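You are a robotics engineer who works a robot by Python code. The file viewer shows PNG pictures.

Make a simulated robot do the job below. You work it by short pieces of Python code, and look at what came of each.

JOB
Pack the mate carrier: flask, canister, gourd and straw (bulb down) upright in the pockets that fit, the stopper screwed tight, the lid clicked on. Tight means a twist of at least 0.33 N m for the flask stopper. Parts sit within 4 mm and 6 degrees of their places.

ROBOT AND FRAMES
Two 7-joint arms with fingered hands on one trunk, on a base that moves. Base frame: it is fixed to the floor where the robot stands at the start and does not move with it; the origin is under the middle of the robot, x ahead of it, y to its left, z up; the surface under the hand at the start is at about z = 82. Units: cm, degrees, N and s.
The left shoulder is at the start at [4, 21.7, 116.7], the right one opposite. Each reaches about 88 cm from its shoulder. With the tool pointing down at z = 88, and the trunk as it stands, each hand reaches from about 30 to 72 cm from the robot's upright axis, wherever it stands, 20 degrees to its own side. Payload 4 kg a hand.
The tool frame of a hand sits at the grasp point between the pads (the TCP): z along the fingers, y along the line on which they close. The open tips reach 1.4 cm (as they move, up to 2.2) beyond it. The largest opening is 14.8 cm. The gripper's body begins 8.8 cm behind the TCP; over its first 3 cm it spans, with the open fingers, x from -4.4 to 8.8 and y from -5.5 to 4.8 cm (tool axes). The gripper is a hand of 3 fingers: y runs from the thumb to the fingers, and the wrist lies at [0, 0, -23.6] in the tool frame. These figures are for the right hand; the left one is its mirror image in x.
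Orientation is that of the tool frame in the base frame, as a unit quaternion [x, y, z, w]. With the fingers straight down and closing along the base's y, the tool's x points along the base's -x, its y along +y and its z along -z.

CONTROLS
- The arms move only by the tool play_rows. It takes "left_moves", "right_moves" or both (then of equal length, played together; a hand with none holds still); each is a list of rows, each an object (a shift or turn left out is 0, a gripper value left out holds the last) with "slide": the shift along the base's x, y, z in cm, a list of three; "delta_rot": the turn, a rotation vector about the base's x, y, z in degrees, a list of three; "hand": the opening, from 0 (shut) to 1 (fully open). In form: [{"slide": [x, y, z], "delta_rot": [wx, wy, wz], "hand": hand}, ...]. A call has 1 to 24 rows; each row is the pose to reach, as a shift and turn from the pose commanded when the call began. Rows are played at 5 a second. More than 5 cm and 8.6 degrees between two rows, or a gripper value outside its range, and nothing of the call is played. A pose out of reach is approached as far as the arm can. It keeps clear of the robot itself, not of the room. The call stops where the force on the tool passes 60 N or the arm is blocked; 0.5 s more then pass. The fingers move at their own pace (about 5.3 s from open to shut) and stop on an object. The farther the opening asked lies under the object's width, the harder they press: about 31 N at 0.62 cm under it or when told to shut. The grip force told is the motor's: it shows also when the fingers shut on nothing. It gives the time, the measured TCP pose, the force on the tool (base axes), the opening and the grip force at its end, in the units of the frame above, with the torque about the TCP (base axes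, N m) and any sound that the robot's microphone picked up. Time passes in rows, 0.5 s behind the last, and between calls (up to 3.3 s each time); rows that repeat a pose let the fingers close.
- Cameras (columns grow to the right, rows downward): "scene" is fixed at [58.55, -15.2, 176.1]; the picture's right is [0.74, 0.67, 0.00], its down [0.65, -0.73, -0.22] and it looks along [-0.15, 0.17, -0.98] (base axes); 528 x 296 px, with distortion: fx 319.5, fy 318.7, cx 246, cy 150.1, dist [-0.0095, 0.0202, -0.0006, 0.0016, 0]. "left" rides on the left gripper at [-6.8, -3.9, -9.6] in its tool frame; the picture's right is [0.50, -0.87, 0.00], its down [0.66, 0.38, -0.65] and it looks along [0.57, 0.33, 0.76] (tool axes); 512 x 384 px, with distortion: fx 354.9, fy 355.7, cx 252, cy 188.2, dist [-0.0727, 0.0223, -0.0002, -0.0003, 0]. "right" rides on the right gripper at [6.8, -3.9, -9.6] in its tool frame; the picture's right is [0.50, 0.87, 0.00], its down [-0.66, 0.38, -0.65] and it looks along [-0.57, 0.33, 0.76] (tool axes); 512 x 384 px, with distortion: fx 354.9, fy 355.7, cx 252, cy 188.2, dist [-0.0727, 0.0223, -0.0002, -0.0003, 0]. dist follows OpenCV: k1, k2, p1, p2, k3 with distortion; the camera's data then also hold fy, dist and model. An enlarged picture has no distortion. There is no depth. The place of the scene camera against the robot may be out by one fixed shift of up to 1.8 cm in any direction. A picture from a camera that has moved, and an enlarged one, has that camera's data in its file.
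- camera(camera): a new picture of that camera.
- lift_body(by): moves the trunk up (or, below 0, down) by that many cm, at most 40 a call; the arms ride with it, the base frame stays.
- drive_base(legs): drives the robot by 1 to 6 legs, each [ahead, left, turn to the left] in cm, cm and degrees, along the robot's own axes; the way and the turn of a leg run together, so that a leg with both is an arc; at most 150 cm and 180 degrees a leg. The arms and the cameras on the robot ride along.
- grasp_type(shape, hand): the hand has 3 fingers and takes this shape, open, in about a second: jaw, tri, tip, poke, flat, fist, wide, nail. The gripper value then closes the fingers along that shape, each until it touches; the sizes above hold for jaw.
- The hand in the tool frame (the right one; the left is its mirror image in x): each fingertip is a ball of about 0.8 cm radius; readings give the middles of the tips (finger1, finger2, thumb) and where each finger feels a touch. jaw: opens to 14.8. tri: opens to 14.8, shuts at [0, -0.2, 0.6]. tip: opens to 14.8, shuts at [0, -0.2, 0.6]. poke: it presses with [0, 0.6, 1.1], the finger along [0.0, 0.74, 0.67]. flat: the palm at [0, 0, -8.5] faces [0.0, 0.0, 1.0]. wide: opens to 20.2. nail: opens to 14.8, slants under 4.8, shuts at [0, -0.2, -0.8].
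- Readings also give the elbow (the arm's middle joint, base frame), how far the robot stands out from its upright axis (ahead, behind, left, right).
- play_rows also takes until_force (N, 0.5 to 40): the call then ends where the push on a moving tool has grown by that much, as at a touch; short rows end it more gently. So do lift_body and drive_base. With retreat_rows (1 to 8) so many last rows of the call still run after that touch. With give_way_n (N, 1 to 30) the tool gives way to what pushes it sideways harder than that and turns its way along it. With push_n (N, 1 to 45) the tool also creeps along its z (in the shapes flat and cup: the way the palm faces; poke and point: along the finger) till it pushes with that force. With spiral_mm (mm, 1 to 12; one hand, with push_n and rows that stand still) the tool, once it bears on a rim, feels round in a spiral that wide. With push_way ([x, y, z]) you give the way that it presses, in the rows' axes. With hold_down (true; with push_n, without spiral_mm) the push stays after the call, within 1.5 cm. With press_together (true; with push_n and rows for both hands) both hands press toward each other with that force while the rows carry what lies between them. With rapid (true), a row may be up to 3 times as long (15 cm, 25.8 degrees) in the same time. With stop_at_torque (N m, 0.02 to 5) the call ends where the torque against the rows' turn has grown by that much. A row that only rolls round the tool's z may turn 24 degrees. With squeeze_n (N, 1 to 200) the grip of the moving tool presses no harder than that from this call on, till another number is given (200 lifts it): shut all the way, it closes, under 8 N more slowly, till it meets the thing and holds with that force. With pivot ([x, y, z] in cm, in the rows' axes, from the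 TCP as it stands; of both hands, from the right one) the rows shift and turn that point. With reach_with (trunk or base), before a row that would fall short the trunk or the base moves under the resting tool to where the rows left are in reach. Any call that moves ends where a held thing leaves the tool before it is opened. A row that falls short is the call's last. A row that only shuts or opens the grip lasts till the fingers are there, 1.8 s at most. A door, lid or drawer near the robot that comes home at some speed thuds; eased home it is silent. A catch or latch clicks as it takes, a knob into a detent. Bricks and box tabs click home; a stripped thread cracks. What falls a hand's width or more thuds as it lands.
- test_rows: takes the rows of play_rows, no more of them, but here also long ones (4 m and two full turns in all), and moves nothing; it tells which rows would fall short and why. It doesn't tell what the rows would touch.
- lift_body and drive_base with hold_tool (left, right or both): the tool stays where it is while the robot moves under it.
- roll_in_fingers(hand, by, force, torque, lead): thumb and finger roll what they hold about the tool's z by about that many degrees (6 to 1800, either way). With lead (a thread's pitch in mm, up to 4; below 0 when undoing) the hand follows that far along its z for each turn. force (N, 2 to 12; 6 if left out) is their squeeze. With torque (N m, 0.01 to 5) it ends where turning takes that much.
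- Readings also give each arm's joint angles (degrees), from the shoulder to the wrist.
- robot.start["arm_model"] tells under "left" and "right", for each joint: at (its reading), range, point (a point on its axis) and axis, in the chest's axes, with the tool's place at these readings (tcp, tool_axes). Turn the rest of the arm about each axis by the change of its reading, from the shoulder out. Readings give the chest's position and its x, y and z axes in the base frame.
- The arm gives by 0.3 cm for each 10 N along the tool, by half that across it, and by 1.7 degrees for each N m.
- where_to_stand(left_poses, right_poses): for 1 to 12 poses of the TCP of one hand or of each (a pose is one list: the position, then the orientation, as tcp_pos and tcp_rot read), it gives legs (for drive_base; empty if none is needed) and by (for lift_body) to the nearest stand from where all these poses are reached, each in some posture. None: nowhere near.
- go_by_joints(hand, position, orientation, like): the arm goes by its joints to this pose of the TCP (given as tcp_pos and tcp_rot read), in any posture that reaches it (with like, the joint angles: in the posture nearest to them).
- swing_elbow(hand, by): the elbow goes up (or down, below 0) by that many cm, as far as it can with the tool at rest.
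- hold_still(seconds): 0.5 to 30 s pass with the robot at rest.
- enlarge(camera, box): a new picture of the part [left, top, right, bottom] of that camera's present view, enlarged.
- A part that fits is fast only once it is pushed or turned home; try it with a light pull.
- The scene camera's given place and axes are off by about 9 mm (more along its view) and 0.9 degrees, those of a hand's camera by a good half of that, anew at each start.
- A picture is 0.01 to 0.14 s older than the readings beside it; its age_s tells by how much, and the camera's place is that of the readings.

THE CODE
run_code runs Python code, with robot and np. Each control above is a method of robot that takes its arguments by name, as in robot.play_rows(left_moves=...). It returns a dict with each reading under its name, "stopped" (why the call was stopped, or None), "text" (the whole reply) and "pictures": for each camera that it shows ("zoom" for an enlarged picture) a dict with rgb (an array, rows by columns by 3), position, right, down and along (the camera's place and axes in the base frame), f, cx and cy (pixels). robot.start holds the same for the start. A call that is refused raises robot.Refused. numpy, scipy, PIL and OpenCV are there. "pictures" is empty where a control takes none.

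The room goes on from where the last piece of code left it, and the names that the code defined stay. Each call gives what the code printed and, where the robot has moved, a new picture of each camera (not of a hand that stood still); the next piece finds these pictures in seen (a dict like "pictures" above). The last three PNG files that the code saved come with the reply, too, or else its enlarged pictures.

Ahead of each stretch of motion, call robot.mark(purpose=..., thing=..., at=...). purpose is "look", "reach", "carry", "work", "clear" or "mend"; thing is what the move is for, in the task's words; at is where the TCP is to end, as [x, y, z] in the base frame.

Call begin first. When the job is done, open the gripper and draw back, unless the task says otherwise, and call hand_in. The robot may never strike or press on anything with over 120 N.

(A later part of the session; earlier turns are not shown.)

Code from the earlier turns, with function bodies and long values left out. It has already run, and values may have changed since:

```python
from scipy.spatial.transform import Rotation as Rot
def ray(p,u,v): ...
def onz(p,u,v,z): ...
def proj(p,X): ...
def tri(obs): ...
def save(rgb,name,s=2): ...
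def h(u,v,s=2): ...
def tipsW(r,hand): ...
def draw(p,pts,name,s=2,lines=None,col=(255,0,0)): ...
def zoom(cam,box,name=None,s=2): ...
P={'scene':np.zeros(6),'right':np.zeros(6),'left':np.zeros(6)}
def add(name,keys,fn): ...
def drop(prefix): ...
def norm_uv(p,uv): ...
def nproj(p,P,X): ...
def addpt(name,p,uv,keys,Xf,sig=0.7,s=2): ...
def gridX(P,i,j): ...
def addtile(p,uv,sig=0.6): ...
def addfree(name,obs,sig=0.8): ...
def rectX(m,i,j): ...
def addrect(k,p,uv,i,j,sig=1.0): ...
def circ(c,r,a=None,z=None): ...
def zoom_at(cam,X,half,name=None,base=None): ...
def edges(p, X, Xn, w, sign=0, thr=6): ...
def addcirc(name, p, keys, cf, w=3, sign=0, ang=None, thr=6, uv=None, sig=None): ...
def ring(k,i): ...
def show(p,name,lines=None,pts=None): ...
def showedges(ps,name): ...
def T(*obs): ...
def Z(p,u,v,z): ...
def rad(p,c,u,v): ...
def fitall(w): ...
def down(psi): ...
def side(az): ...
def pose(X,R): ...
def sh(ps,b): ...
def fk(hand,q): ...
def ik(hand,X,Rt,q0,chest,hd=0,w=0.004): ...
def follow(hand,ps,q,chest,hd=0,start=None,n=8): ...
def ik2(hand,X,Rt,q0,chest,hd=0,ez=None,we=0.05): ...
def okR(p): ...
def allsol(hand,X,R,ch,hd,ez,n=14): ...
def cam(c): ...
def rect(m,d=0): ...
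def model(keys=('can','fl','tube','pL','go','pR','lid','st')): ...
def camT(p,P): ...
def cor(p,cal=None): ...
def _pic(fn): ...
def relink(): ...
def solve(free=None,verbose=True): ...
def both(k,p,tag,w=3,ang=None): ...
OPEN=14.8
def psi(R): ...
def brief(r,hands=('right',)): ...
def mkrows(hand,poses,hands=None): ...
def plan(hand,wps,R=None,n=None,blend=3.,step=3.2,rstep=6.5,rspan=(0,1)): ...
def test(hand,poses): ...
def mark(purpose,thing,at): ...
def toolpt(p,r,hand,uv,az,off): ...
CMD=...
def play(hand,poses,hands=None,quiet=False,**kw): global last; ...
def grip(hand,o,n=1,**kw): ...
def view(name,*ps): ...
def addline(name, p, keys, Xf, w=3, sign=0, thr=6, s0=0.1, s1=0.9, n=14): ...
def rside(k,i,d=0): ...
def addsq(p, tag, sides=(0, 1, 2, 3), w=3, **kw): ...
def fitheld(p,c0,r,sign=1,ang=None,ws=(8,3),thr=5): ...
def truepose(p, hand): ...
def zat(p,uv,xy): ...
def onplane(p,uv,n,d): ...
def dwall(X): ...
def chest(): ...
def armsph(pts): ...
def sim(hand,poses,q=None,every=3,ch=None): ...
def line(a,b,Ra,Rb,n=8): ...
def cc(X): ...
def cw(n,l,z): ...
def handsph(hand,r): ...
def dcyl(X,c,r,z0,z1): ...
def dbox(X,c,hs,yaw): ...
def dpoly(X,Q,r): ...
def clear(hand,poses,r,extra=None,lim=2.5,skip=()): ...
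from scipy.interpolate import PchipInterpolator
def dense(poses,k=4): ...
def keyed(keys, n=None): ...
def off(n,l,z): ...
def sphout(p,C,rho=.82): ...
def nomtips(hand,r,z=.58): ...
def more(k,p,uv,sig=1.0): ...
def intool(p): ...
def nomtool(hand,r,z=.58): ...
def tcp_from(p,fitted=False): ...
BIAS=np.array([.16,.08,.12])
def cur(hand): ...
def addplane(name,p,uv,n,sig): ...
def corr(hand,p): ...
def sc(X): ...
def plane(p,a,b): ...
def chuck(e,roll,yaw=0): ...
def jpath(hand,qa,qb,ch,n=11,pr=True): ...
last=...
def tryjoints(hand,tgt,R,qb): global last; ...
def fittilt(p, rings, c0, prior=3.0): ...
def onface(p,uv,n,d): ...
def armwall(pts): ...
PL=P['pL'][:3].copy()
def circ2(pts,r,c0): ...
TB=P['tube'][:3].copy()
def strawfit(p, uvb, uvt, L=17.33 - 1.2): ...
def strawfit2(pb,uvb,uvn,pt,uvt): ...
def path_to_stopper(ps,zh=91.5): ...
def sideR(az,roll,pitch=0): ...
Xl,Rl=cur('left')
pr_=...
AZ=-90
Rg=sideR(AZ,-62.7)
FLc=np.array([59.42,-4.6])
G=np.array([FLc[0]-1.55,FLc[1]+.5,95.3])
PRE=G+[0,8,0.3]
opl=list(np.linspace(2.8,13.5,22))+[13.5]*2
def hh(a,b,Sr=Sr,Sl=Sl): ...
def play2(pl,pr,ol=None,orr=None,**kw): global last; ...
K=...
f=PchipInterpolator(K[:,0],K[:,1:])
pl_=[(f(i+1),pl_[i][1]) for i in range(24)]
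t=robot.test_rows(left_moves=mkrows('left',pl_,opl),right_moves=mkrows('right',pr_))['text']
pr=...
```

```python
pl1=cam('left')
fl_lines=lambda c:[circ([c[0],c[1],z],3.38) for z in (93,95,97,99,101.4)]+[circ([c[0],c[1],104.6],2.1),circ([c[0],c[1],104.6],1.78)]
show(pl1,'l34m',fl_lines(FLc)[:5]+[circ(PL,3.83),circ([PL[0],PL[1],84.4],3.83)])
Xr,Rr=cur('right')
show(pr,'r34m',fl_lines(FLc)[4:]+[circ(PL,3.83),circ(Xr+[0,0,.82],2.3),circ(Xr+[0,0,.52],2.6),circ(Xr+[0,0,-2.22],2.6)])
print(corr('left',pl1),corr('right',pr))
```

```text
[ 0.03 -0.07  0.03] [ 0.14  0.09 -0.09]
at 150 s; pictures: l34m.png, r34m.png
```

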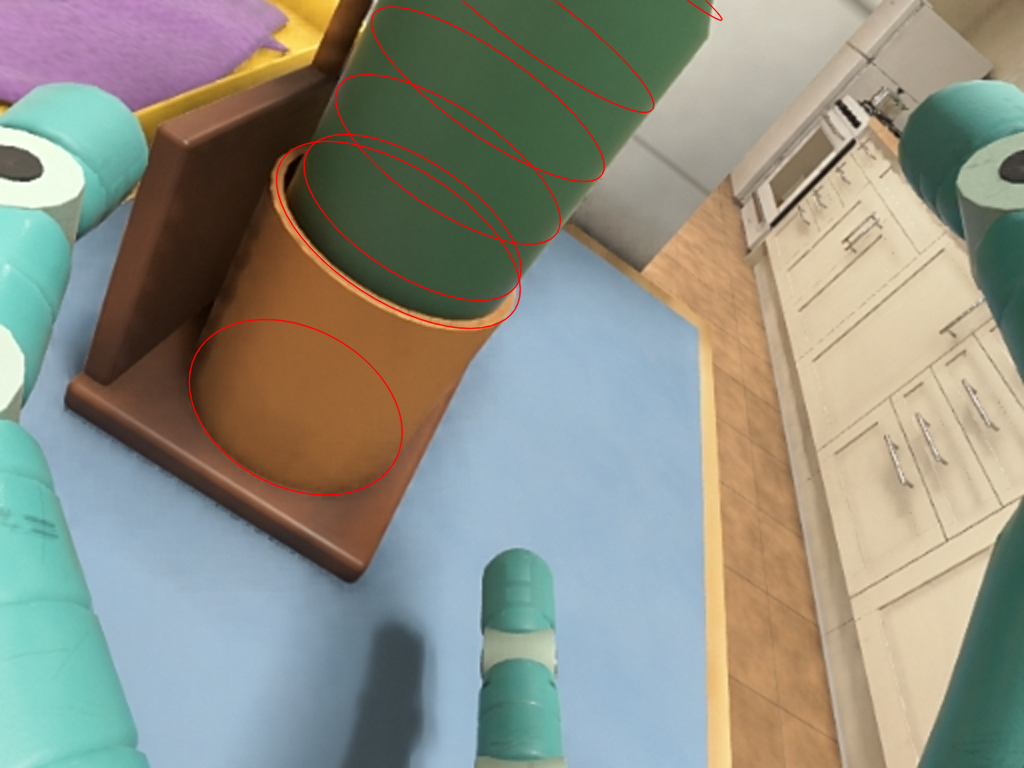

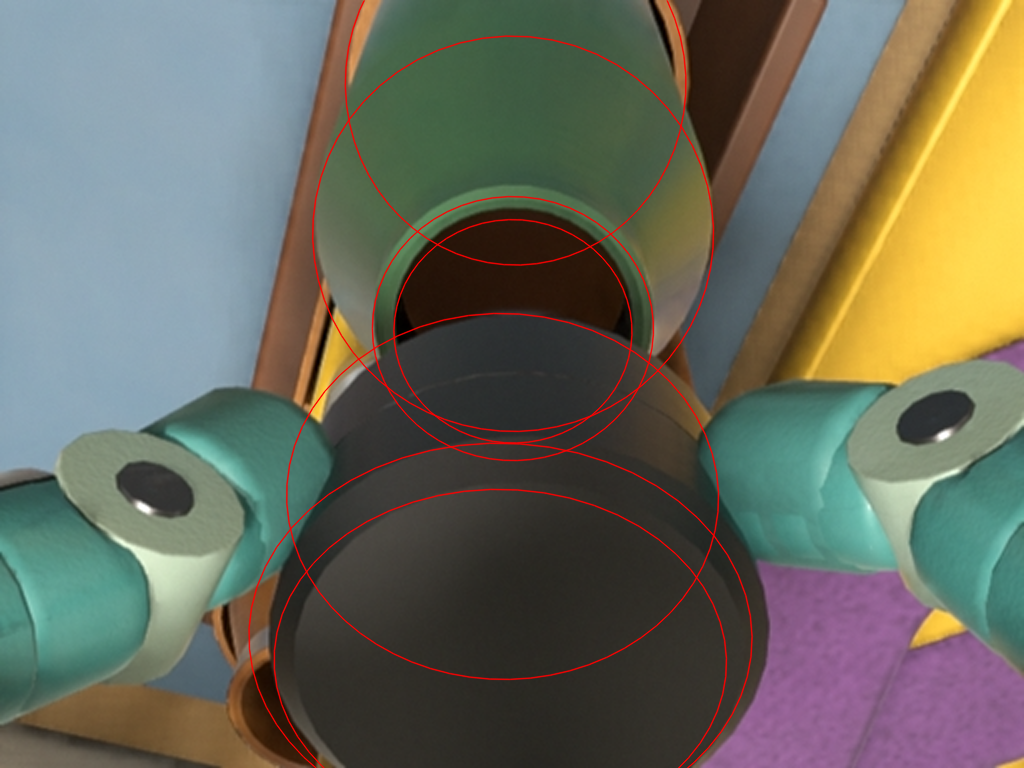

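```python
G=np.array([57.85,-4.1,95.2])
mark('reach','flask',G-BIAS)
play('left',plan('left',[G+[-.03,.1,-.05]],Rg,n=7),[13.5]*5+[13.,12.4],squeeze_n=20)
if not last['stopped']:
    grip('left',8.0,n=3,until_force=8)
pr=zoom_at('right',[FLc[0],FLc[1],106],5,'r35')
```

```text
t 151.9 stopped: None
left pos [57.76, -4.19, 94.97] psi -0.1 z [-0.001, -1.0, -0.003] F [-0.3, 0.6, 0.3] T [0.0, -0.01, 0.01] open 12.02 grip 0.2
   tips [[-5.7, 3.3, 0.7], [5.72, 3.29, 0.68], [0.08, -6.77, 0.75]] q [51.1, 1.6, -73.4, 80.4, -71.8, 14.3, -93.4] elbow [49.71, 46.42, 94.71]
   right_touch : [[2.27, 1.35, 0.61], [-2.27, 1.22, 0.56], [-0.01, -2.55, 0.44]]
   left joints allow a turn about the tool's z of : [80.0, -360.0]
   chest [14.8, 31.33, 116.82]
   meas-target [ 0.1  -0.11 -0.06] meas-cmd [ 0.13 -0.11 -0.21]
t 154.7 stopped: stopped in row 3 (left hand): the force on the tool changed by as much as was asked; the commanded pose now lies on the row's line, as far along as the tool got
left pos [57.94, -4.15, 95.32] psi -0.4 z [-0.008, -1.0, 0.004] F [-1.3, -0.7, 1.6] T [0.03, -0.11, -0.05] open 7.77 grip 17.9
   tips [[-4.66, 2.89, 0.6], [3.13, 0.91, 0.3], [-0.04, -4.84, 0.59]] q [50.9, 1.5, -72.4, 80.2, -71.4, 15.6, -94.3] elbow [49.93, 46.24, 94.53]
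   left_mean force : [-0.02, 0.21, 1.76]
   left_touch : [[-4.09, 2.58, 0.52], [2.74, 1.32, 0.21], [-0.46, -4.77, 0.58]]
   right_mean force : [-0.16, 0.08, -0.42]
   right_touch : [[2.16, 1.28, 0.63], [-2.22, 1.26, 0.48], [-0.03, -2.52, 0.53]]
   left joints allow a turn about the tool's z of : [80.0, -360.0]
   stopped in row 3 (left hand) : the force on the tool changed by as much as was asked; the commanded pose now lies on the row's line, as far along as the tool got
   chest [14.76, 31.33, 116.81]
   meas-target [0.18 0.04 0.35] meas-cmd [0. 0. 0.]
at 155 s; pictures: scene, left, r35.png
```

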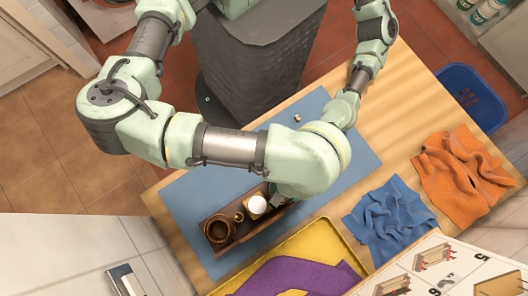

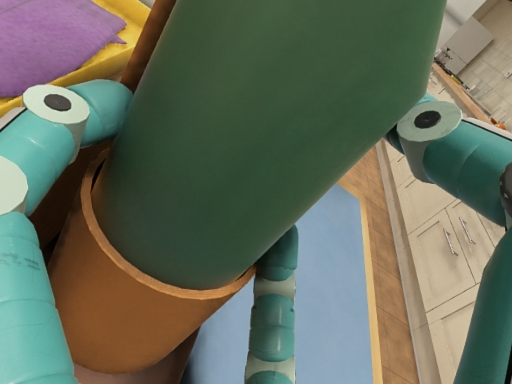

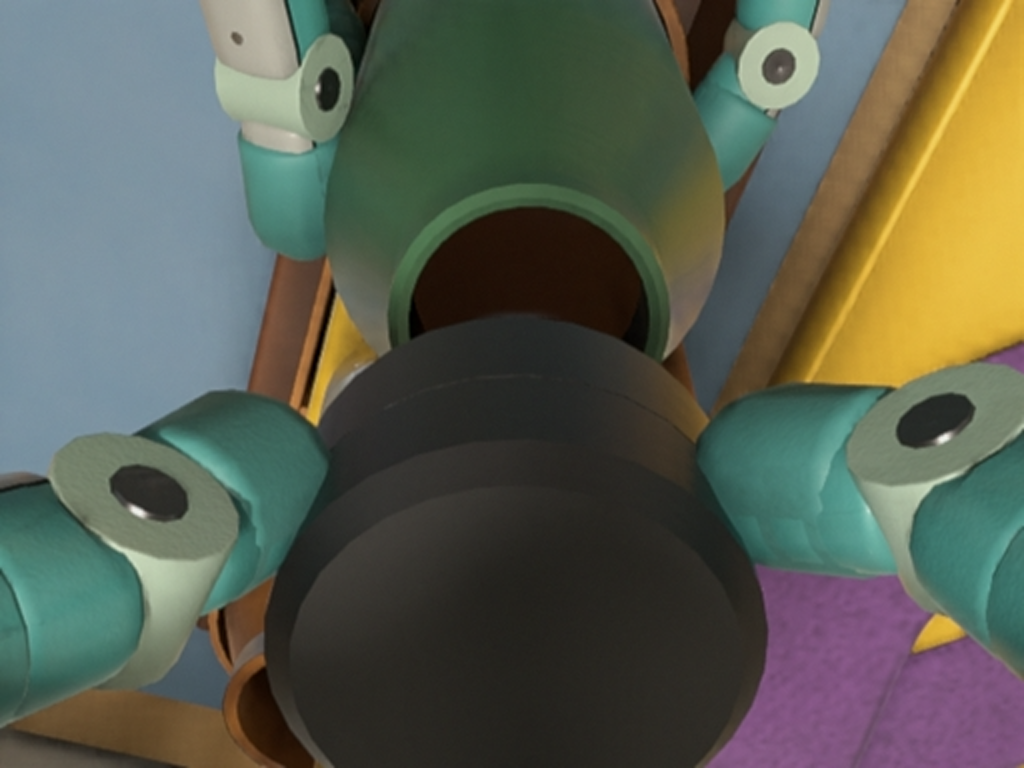

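```python
pr=zoom_at('right',[FLc[0],FLc[1],107.5],5.5,'r36')
Xr,Rr=cur('right')
a_near=np.arange(5,186,6)
c_in=fitheld(pr,[59.7,-4.4,104.55],1.78,1,a_near);print('rim',c_in)
c_top=fitheld(pr,Xr+[.17,.1,.82],2.3,0,np.arange(0,360,6),thr=2);print('top',c_top)
c_sh=fitheld(pr,Xr+[.17,.1,.52],2.6,1,np.arange(170,381,6));print('shoulder',c_sh)
print('tcp fitted',tcp_from(pr,True)[0],'cur',Xr)
show(pr,'r36m',[circ(c_in,1.78),circ(c_in,2.1),circ(c_in-[0.05,0,3.2],3.38),circ(c_top,2.3),circ(c_sh,2.6),circ(c_sh-[0,0,2.74],2.6),circ(PL,3.83)])
```

```text
rim [ 59.66  -4.45 104.7 ]
top [ 59.45  -4.67 112.51]
shoulder [ 59.45  -4.75 112.14]
tcp fitted [ 59.4   -4.64 111.63] cur [ 59.28  -4.74 111.52]
at 155 s; pictures: r36.png, r36m.png
```

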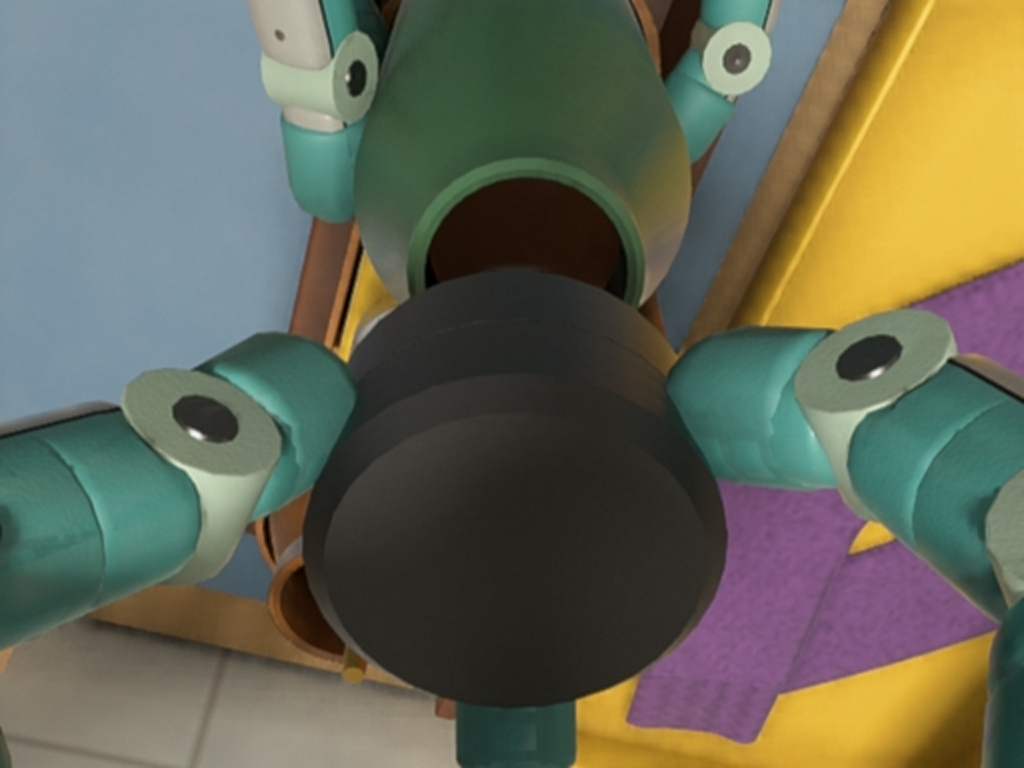

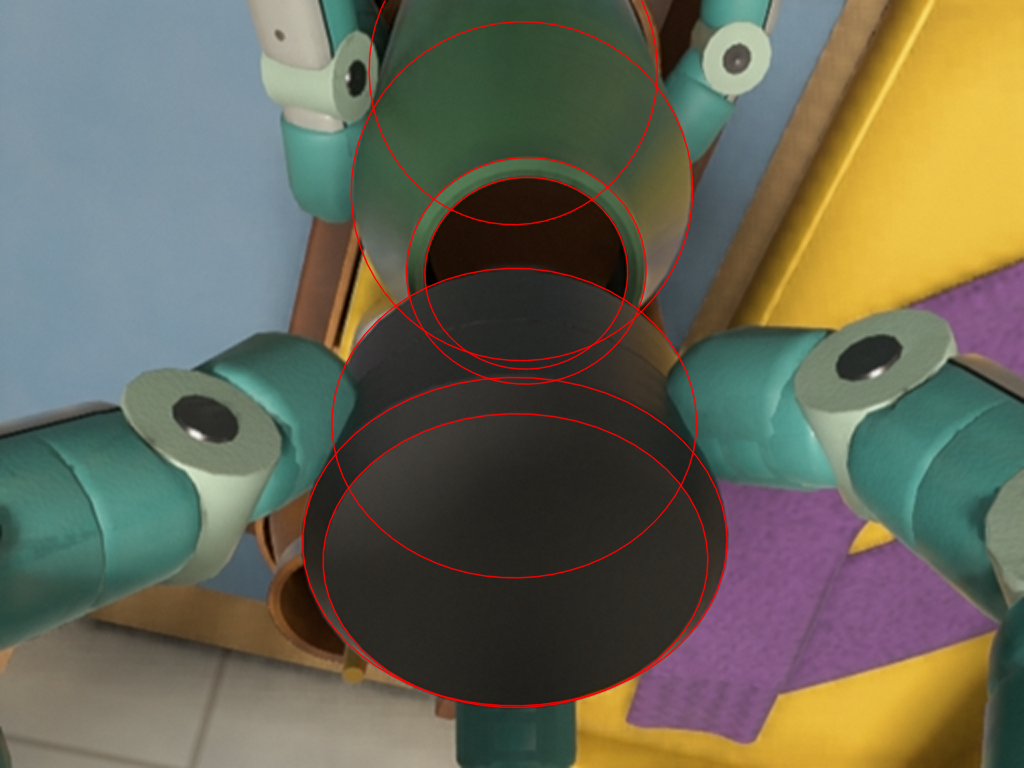

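```python
Xr,Rr=cur('right');X36=Xr.copy();off_st=np.array([59.45,-4.72,109.40])-tcp_from(pr,True)[0];RIM=c_in.copy();pr36=pr
Rt=Rot.from_rotvec([-.1,.55,0],degrees=True)
tg=Xr+[.24,.27,-2.9]
mark('carry','stopper',tg+[0,0,-2.8]-BIAS)
play('right',plan('right',[tg],Rt*down(246),n=5))
pr=zoom_at('right',[FLc[0],FLc[1],105.5],5,'r37')
print('stopper bottom',tcp_from(pr,True)[0]+off_st,'rim',RIM)
sb=tcp_from(pr,True)[0]+off_st
show(pr,'r37m',[circ(RIM,1.78),circ(RIM,2.1),circ(RIM-[0.05,0,3.2],3.38),circ(sb,2.6),circ(sb+[0,0,2.74],2.6),circ(PL,3.83)])
```

```text
t 156.4 stopped: None
right pos [59.39, -4.33, 108.46] psi -114.2 z [-0.007, -0.007, -1.0] F [0.6, 0.3, -0.1] T [0.01, -0.02, -0.02] open 4.77 grip 31.1
   tips [[2.61, 1.49, 0.56], [-2.59, 1.46, 0.43], [0.03, -2.91, 0.46]] q [123.3, 46.1, -112.8, 94.3, -103.8, 111.2, -156.4] elbow [35.04, -18.04, 130.9]
   left_touch : [[-4.2, 2.62, 0.57], [3.37, 1.73, 0.5], [-0.48, -4.8, 0.63]]
   right_touch : [[2.13, 1.31, 0.6], [-2.27, 1.22, 0.54], [-0.05, -2.53, 0.48]]
   right joints allow a turn about the tool's z of : [360.0, -10.0]
   chest [14.87, 31.5, 116.82]
   meas-target [ 0.03  0.22 -0.04] meas-cmd [-0.    0.12  0.  ]
stopper bottom [ 59.71  -4.26 106.38] rim [ 59.66  -4.45 104.7 ]
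at 156 s; pictures: scene, right, r37.png, r37m.png
```

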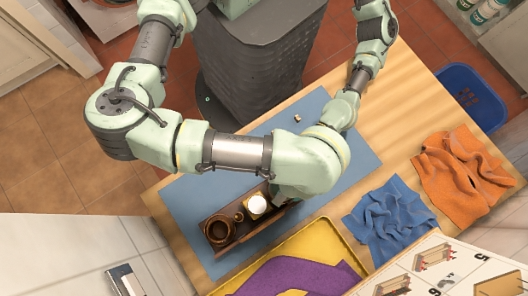

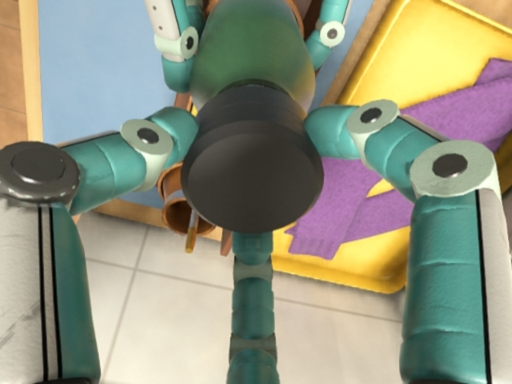

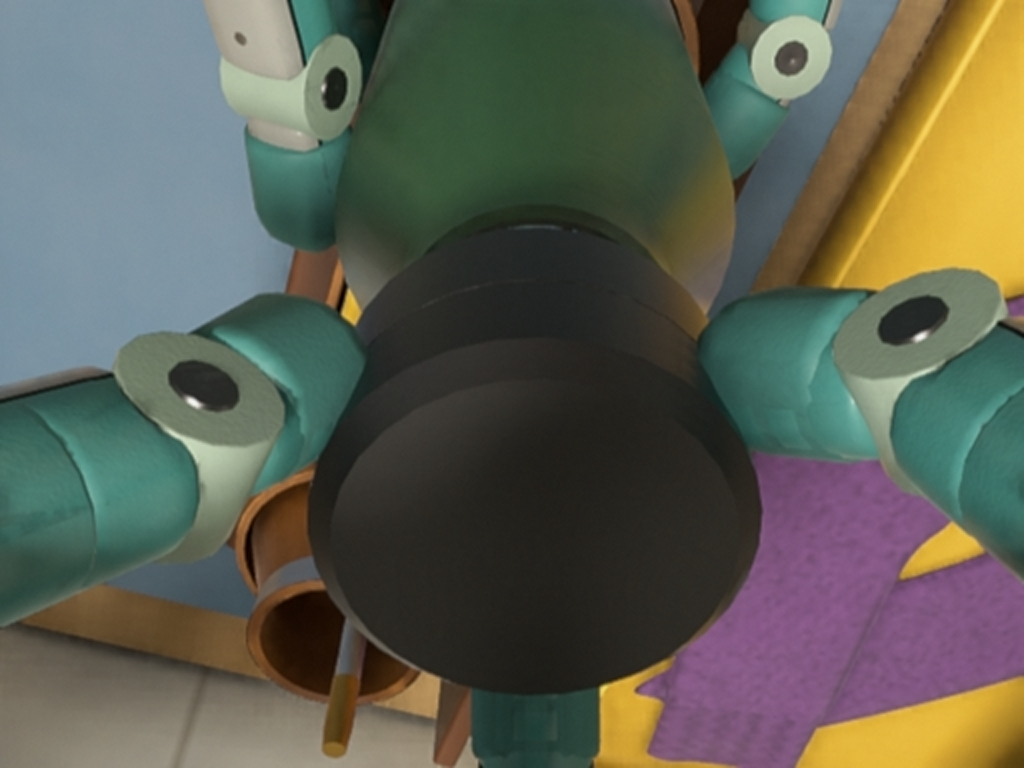

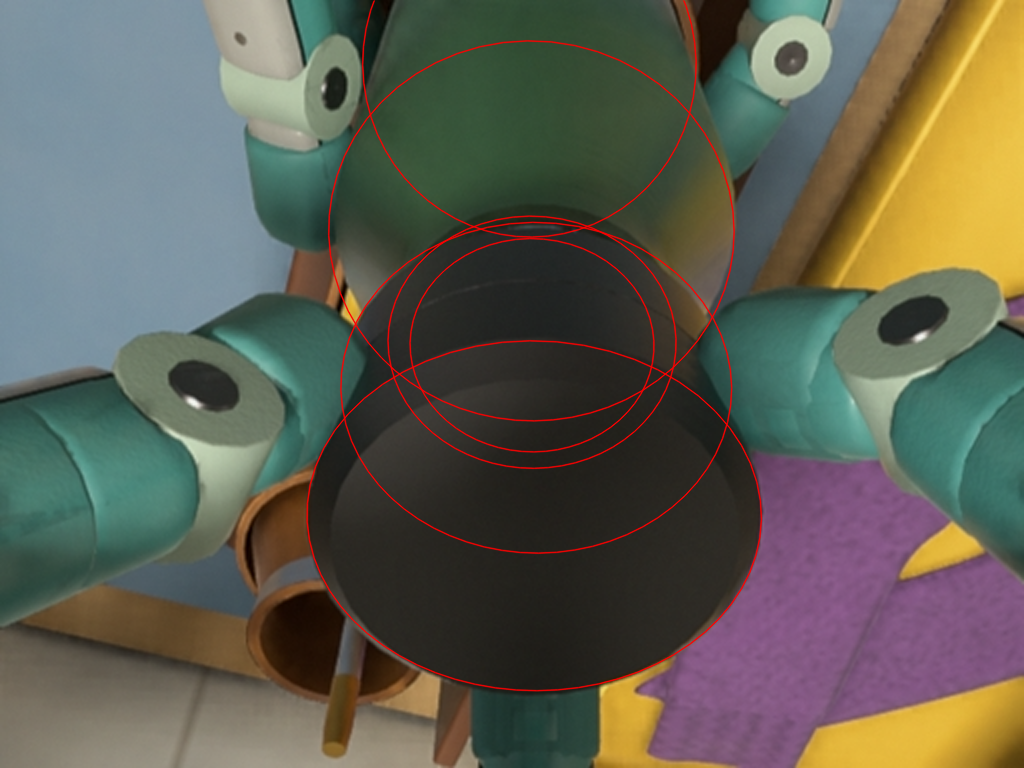

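```python
Xr,Rr=cur('right')
dzs=[.35,.75,1.1,1.4,1.65,1.85,2.05,2.25,2.45,2.65,2.85,3.0,3.15,3.3,3.45]
poses=[(Xr+np.array([0,-.2,0])*min(1,(i+1)/2)+[0,0,-dz],Rr) for i,dz in enumerate(dzs)]
play('right',poses,until_force=4)
pr=zoom_at('right',[FLc[0],FLc[1],104.5],5,'r38')
sb=tcp_from(pr,True)[0]+off_st;print('stopper bottom',sb,'rim',RIM);print(last['left_ft_force'],last['left_wrist_torque'],last['left_grip_force'])
```

```text
t 158.9 stopped: stopped in row 10 (right hand): the force on the tool changed by as much as was asked; the commanded pose now lies on the row's line, as far along as the tool got
right pos [59.52, -4.68, 106.56] psi -114.2 z [-0.008, -0.003, -1.0] F [0.8, 0.5, 1.6] T [0.06, -0.02, -0.04] open 4.77 grip 31.0
   tips [[2.61, 1.49, 0.56], [-2.64, 1.55, 0.5], [0.03, -2.91, 0.46]] q [121.1, 47.1, -112.7, 95.4, -104.4, 108.9, -155.0] elbow [35.02, -18.56, 130.01]
   left_touch : [[-4.22, 2.5, 0.61], [3.21, 1.7, 0.4], [-0.54, -4.82, 0.59]]
   right_touch : [[2.2, 1.3, 0.47], [-2.3, 1.35, 0.51], [-0.03, -2.55, 0.53]]
   right joints allow a turn about the tool's z of : [360.0, -10.0]
   stopped in row 10 (right hand) : the force on the tool changed by as much as was asked; the commanded pose now lies on the row's line, as far along as the tool got
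   chest [14.88, 31.49, 116.82]
   meas-target [ 0.13 -0.15  1.55] meas-cmd [0. 0. 0.]
stopper bottom [ 59.77  -4.55 104.52] rim [ 59.66  -4.45 104.7 ]
[-0.6, 0.2, 2.9] [0.05, -0.12, -0.03] 8.5
at 159 s; pictures: scene, right, r38.png
```

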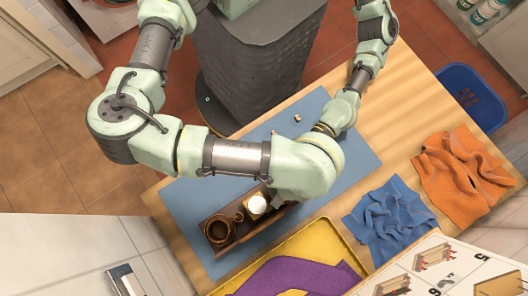

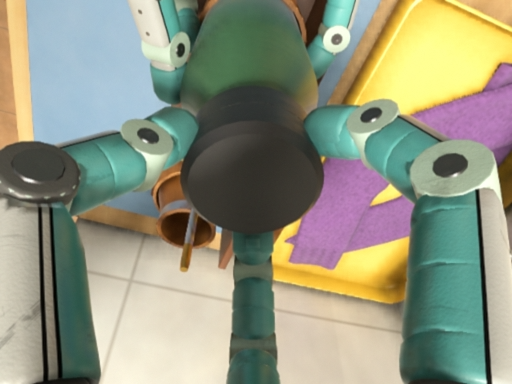

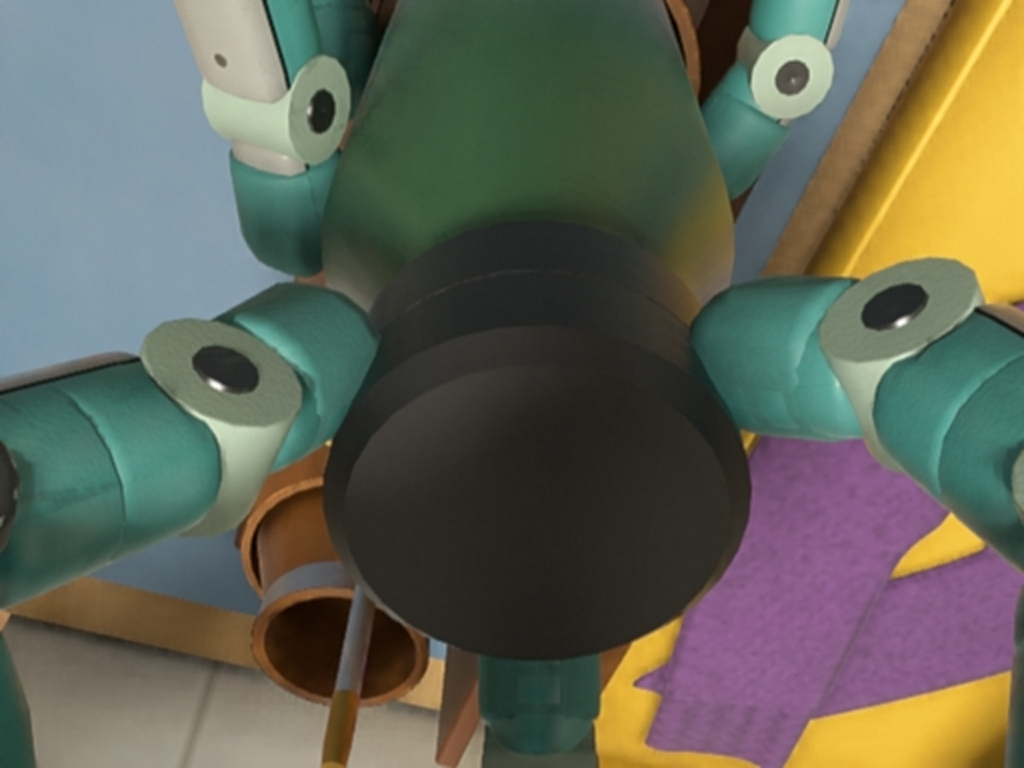

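```python
print(last['text'])
r_=robot.camera(camera='left');print([k for k in r_ if k!='pictures'])
pl1=cam('left');save(pl1['rgb'],'l38')
show(pr,'r38m',[circ(RIM,2.1),circ(RIM-[0.05,0,3.2],3.35),circ(sb,2.6),circ(sb+[0,0,2.74],2.6),circ(PL,3.83),circ(TB,1.3),circ(P['go'][:3]*0+[54.6,-23.5,92.7],3.0)])
```

```text
t: 158.9
left_tcp_pos: [57.83, -4.01, 95.43]
left_tcp_rot: [-0.167, -0.686, 0.689, -0.163]
left_ft_force: [-0.6, 0.2, 2.9]
left_wrist_torque: [0.05, -0.12, -0.03]
left_opening: 8.01
left_grip_force: 8.5
left_shape: jaw
left_fingertips: [[-4.6, 2.85, 0.67], [3.22, 1.07, 0.4], [0.05, -5.09, 0.61]]
left_touch: [[-4.22, 2.5, 0.61], [3.21, 1.7, 0.4], [-0.54, -4.82, 0.59]]
left_joint angles: [51.0, 1.6, -72.7, 80.6, -71.5, 15.1, -93.9]
left_elbow: [50.06, 46.53, 94.52]
right_tcp_pos: [59.52, -4.68, 106.56]
right_tcp_rot: [0.839, 0.543, -0.004, -0.001]
right_ft_force: [0.8, 0.5, 1.6]
right_wrist_torque: [0.06, -0.02, -0.04]
right_opening: 4.77
right_grip_force: 31.0
right_shape: jaw
right_fingertips: [[2.61, 1.49, 0.56], [-2.64, 1.55, 0.5], [0.03, -2.91, 0.46]]
right_touch: [[2.2, 1.3, 0.47], [-2.3, 1.35, 0.51], [-0.03, -2.55, 0.53]]
right_joint angles: [121.1, 47.1, -112.7, 95.4, -104.4, 108.9, -155.0]
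right_elbow: [35.02, -18.56, 130.01]
right joints allow a turn about the tool's z of: [360.0, -10.0]
trunk travel left (down, up): [-34.0, 16.6]
robot x, y, heading: [14.19, 31.43, -8.1]
stands out: [55.6, 27.6, 27.8, 54.4]
chest position: [14.88, 31.49, 116.82]
chest axes: [[0.9899, -0.1418, -0.0041], [0.1418, 0.9899, 0.0012], [0.0039, -0.0018, 1.0]]
stopped in row 10 (right hand): the force on the tool changed by as much as was asked; the commanded pose now lies on the row's line, as far along as the tool got
['stopped', 'text', 'taken']
at 159 s; pictures: l38.png, r38m.png
```

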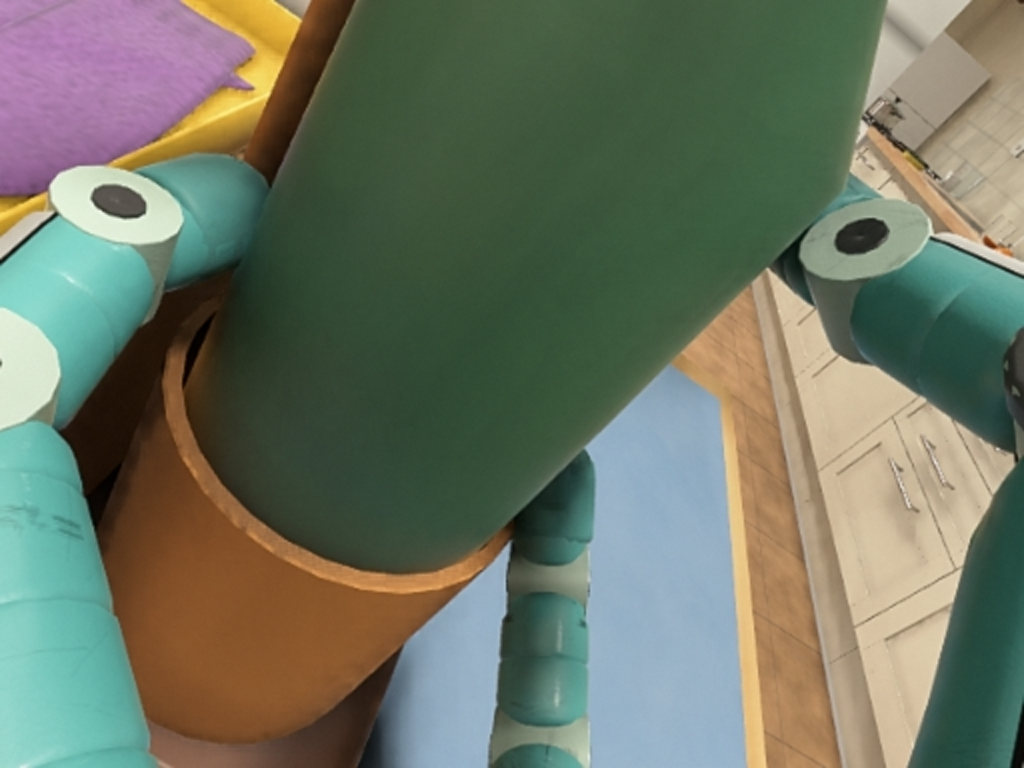

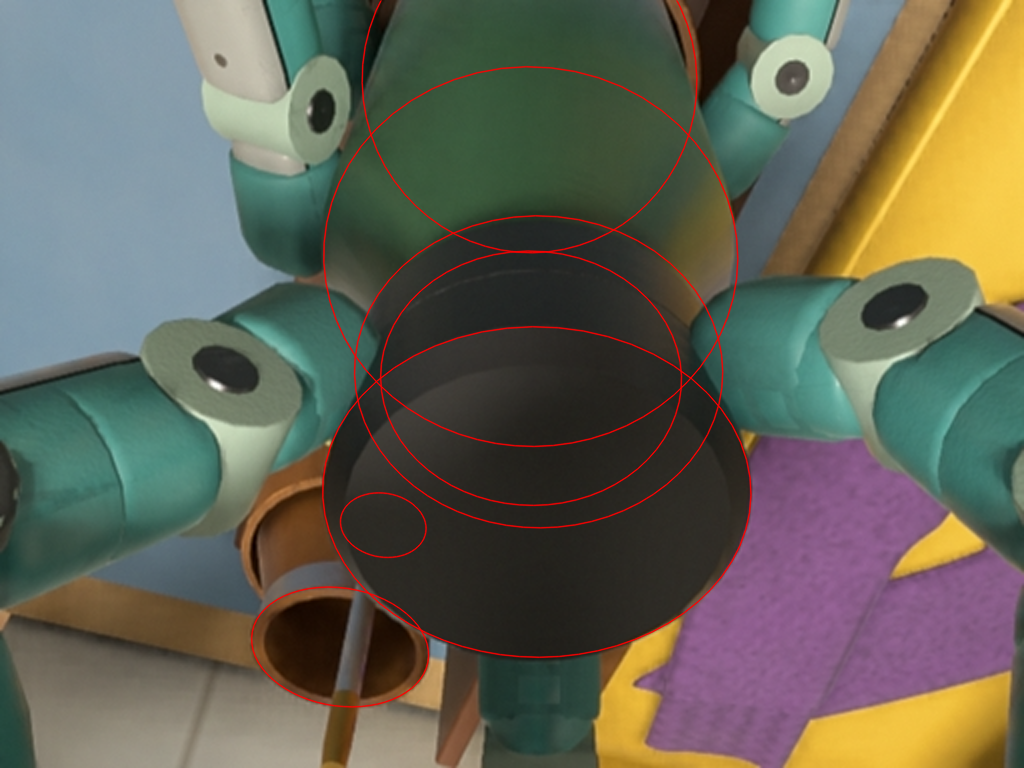

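```python
Xr,Rr=cur('right')
poses=[(Xr+np.array([-.15,.17,0])*min(1,(i+1)/3),Rr) for i in range(9)]
mark('work','stopper',Xr+[-.15,.17,-1]-BIAS)
play('right',poses,push_n=4)
pr=zoom_at('right',[FLc[0],FLc[1],104.5],5,'r39')
sb=tcp_from(pr,True)[0]+off_st;print('stopper bottom',sb,'rim',RIM);print(last['left_ft_force'],last['left_wrist_torque'],last['left_grip_force'])
```

```text
t 161.4 stopped: None
right pos [59.37, -4.54, 105.86] psi -114.1 z [-0.006, -0.002, -1.0] F [0.8, 0.2, 1.1] T [0.04, 0.01, 0.0] open 4.77 grip 30.8
   tips [[2.61, 1.49, 0.56], [-2.64, 1.55, 0.5], [0.03, -2.91, 0.46]] q [120.3, 47.5, -112.4, 96.7, -104.7, 107.9, -153.5] elbow [35.24, -18.61, 129.38]
   left_mean force : [-0.63, 0.9, 3.32]
   left_touch : [[-4.17, 2.47, 0.6], [3.18, 1.73, 0.56], [-0.51, -4.81, 0.64]]
   right_mean force : [0.42, -0.31, 0.09]
   right_touch : [[2.15, 1.25, 0.51], [-2.3, 1.33, 0.47], [-0.02, -2.54, 0.5]]
   right joints allow a turn about the tool's z of : [360.0, -20.0]
   chest [14.87, 31.48, 116.82]
   meas-target [-0.   -0.03 -0.7 ] meas-cmd [-0.   -0.03 -0.7 ]
stopper bottom [ 59.62  -4.36 103.68] rim [ 59.66  -4.45 104.7 ]
[-0.5, 1.7, 3.0] [0.05, 0.02, -0.01] 3.4
at 161 s; pictures: scene, right, r39.png
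```

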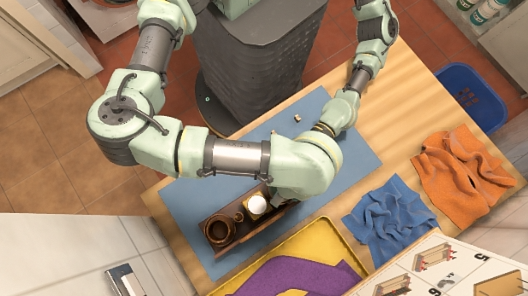

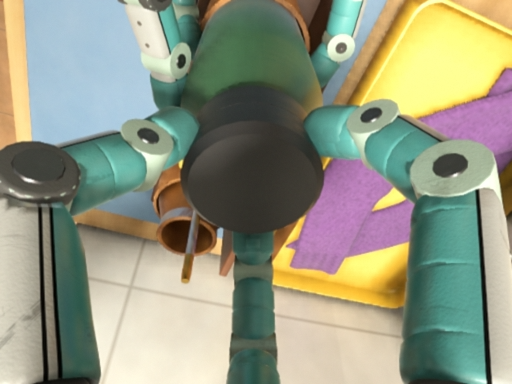

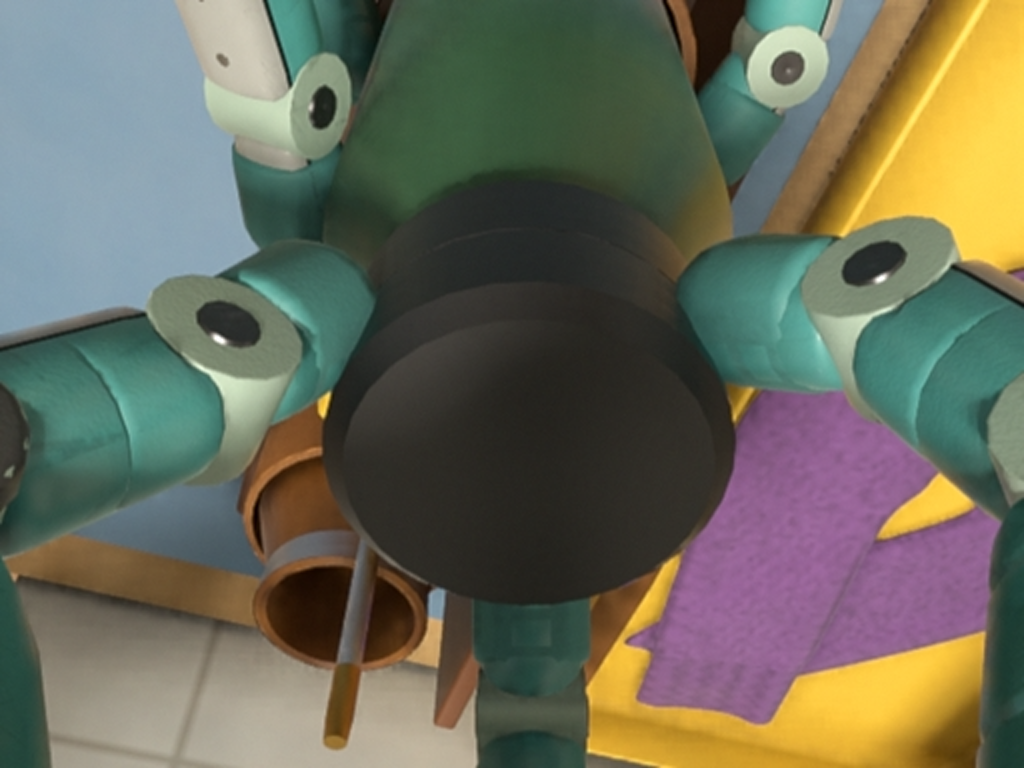

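```python
def rollrows(angs):
    z=cur('right')[1].apply([0,0,1]);return [{'delta_rot':[float(v) for v in z*a]} for a in angs]
def screw(steps,**kw):
    global last
    last=robot.play_rows(right_moves=rollrows(np.cumsum(steps)),**kw);brief(last,('right','left'))
steps=[4,9]+[14]*11+[10,8,8,7,6,5]
print(sum(steps),robot.test_rows(right_moves=rollrows(np.cumsum(steps)))['text'])
mark('work','flask',cur('left')[0]-BIAS)
grip('left',7.1,n=1,squeeze_n=14)
mark('work','stopper',cur('right')[0]-BIAS-[0,0,.4])
screw(steps,push_n=5,stop_at_torque=0.42)
```

```text
211 every row is in reach
right fingertips at the last pose, as now bent (base frame): [[56.4, -4.8, 105.2], [60.6, -1.7, 105.2], [61.1, -7.0, 105.2]]
t 162.3 stopped: None
left pos [57.79, -4.03, 95.42] psi -0.1 z [-0.004, -1.0, 0.003] F [-0.7, 0.5, 2.6] T [0.02, -0.27, 0.01] open 7.75 grip 14.4
   tips [[-4.68, 2.73, 0.63], [3.06, 0.96, 0.33], [-0.02, -4.89, 0.44]] q [51.0, 1.7, -72.8, 80.7, -71.6, 14.9, -93.8] elbow [49.57, 46.71, 94.88]
   left_mean force : [-0.45, 1.52, 3.63]
   left_touch : [[-4.24, 2.5, 0.59], [2.76, 1.47, 0.25], [-0.42, -4.58, 0.43]]
   right_mean force : [0.55, 0.07, 1.06]
   right_touch : [[2.21, 1.3, 0.5], [-2.29, 1.29, 0.43], [0.03, -2.47, 0.47]]
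   left joints allow a turn about the tool's z of : [80.0, -360.0]
   chest [14.86, 31.46, 116.82]
   meas-target [-0.01 -0.05 -0.02] meas-cmd [-0.15  0.12  0.1 ]
t 166.7 stopped: None
right pos [59.42, -4.51, 105.69] psi 35.1 z [-0.003, -0.009, -1.0] F [0.3, -1.9, 3.6] T [-0.14, 0.16, 0.07] open 4.78 grip 30.5
   tips [[2.61, 1.49, 0.56], [-2.63, 1.53, 0.51], [0.03, -2.91, 0.46]] q [107.1, 49.4, -92.3, 97.1, -121.1, 123.7, 52.1] elbow [36.01, -19.82, 124.2]
left pos [57.82, -4.11, 95.39] psi -0.2 z [-0.005, -1.0, 0.004] F [-2.2, 1.1, 0.7] T [-0.01, -0.26, -0.03] open 7.7 grip 13.9
   tips [[-4.68, 2.73, 0.63], [3.06, 0.96, 0.33], [0.03, -4.74, 0.5]] q [50.8, 1.7, -72.6, 80.7, -71.6, 15.1, -94.2] elbow [49.57, 46.71, 94.88]
   left_touch : [[-4.27, 2.41, 0.58], [2.7, 1.35, 0.2], [-0.46, -4.59, 0.49]]
   right_touch : [[2.21, 1.32, 0.58], [-2.31, 1.19, 0.51], [0.03, -2.59, 0.5]]
   right joints allow a turn about the tool's z of : [150.0, -230.0]
   chest [14.73, 31.32, 116.81]
at 167 s; pictures: scene, right, left
```

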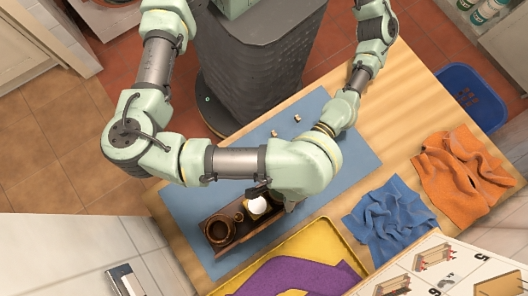

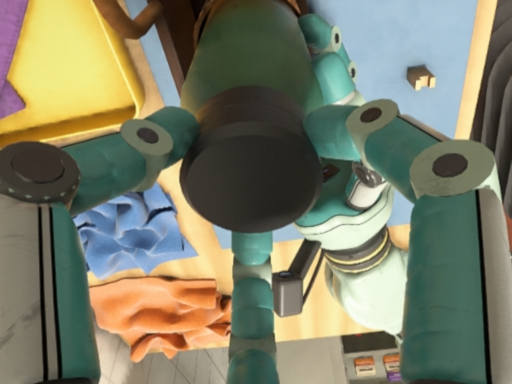

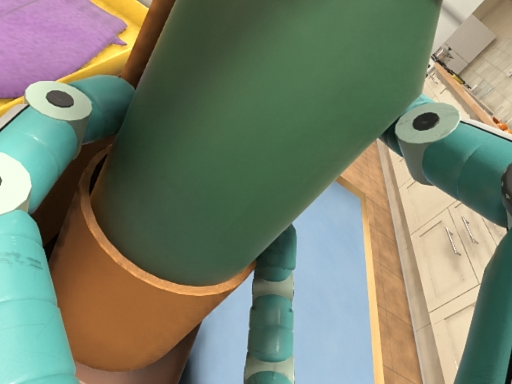

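```python
steps=[3]+[5.5]*22+[3]
screw(steps,push_n=5,stop_at_torque=0.38)
```

```text
t 172.1 stopped: None
right pos [59.36, -4.55, 105.48] psi -91.9 z [-0.003, -0.003, -1.0] F [0.3, -0.1, 5.9] T [0.08, 0.12, 0.01] open 4.82 grip 31.0
   tips [[2.61, 1.49, 0.56], [-2.63, 1.53, 0.51], [0.03, -2.91, 0.46]] q [94.5, 48.6, -73.4, 97.1, -139.4, 141.2, 168.6] elbow [37.56, -19.47, 119.88]
left pos [57.82, -4.11, 95.39] psi -0.1 z [-0.004, -1.0, 0.005] F [-0.9, -0.1, -0.1] T [0.03, -0.24, -0.07] open 7.7 grip 13.8
   tips [[-4.68, 2.73, 0.63], [3.06, 0.96, 0.33], [0.03, -4.74, 0.5]] q [50.9, 1.6, -72.6, 80.6, -71.6, 15.2, -94.3] elbow [49.57, 46.71, 94.88]
   left_touch : [[-4.15, 2.5, 0.63], [2.71, 1.38, 0.27], [-0.45, -4.62, 0.61]]
   right_touch : [[2.18, 1.41, 0.49], [-2.31, 1.26, 0.56], [0.02, -2.59, 0.48]]
   right joints allow a turn about the tool's z of : [20.0, -350.0]
   chest [14.73, 31.35, 116.81]
at 172 s; pictures: scene, right
```

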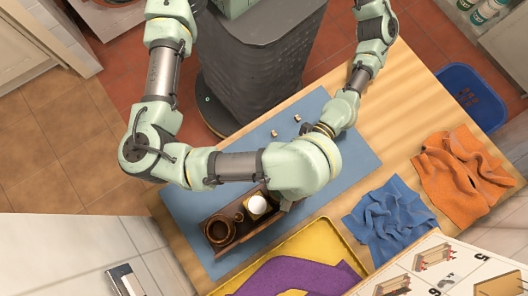

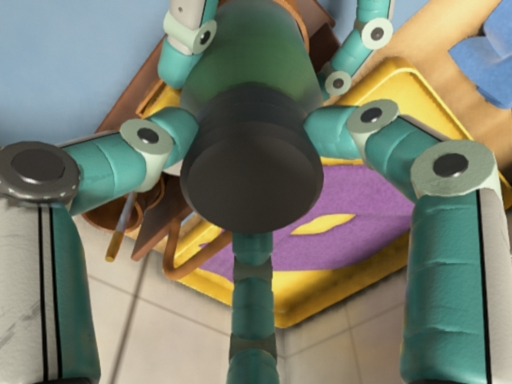

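```python
Xr,Rr=cur('right')
cl_=[hh((Xr,down(a)),cur('left'),handsph('right',3.95),handsph('left',[5.4,3.4,4.8])) for a in range(0,120,10)];print(np.round(cl_,1))
z=Rr.apply([0,0,1]);back=np.cumsum([10,20]+[23.5]*9+[18,8])
rows=[{'slide':[0,0,.15],'hand':6.3/OPEN}]+[{'slide':[0,0,.15],'delta_rot':[float(v) for v in -z*a]} for a in back]
rows+=[{**rows[-1],'hand':4.0/OPEN}]*2
t=robot.test_rows(right_moves=rows)['text'];print(back[-1],t)
if min(cl_)>1 and t.startswith('every row'):
    mark('work','stopper',Xr-BIAS)
    last=robot.play_rows(right_moves=rows);brief(last,('right','left'))
    pr=zoom_at('right',[FLc[0],FLc[1],104.5],5,'r40')
```

```text
[2.5 2.5 2.6 2.8 3.1 3.5 3.8 3.5 3.1 2.8 2.6 2.5]
267.5 every row is in reach
right fingertips at the last pose, as now bent (base frame): [[61.8, -6.2, 104.9], [56.7, -5.8, 105.0], [59.6, -1.5, 104.9]]
t 176.4 stopped: None
right pos [59.35, -4.42, 105.2] psi 175.4 z [-0.01, -0.008, -1.0] F [1.5, 0.8, -0.4] T [0.1, -0.08, -0.06] open 4.61 grip 31.1
   tips [[2.84, 1.54, 0.46], [-2.51, 1.53, 0.53], [-0.02, -2.87, 0.53]] q [116.7, 48.3, -107.6, 97.3, -108.7, 111.2, -83.4] elbow [35.58, -18.97, 128.15]
left pos [57.85, -4.16, 95.38] psi -0.1 z [-0.004, -1.0, 0.003] F [-1.4, 0.8, 2.7] T [0.08, -0.23, 0.02] open 7.7 grip 13.5
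   tips [[-4.68, 2.73, 0.63], [3.06, 0.96, 0.33], [0.03, -4.74, 0.5]] q [51.1, 1.7, -72.9, 80.7, -71.6, 14.8, -93.6] elbow [49.62, 46.45, 94.42]
   left_mean force : [-1.84, 0.64, 2.37]
   left_touch : [[-4.34, 2.49, 0.67], [2.68, 1.39, 0.29], [-0.49, -4.56, 0.51]]
   right_mean force : [1.95, 0.69, 0.36]
   right_touch : [[2.45, 1.46, 0.51], [-2.09, 1.29, 0.45], [-0.14, -2.4, 0.49]]
   right joints allow a turn about the tool's z of : [290.0, -90.0]
   chest [14.89, 31.34, 116.79]
at 176 s; pictures: scene, right, r40.png
```

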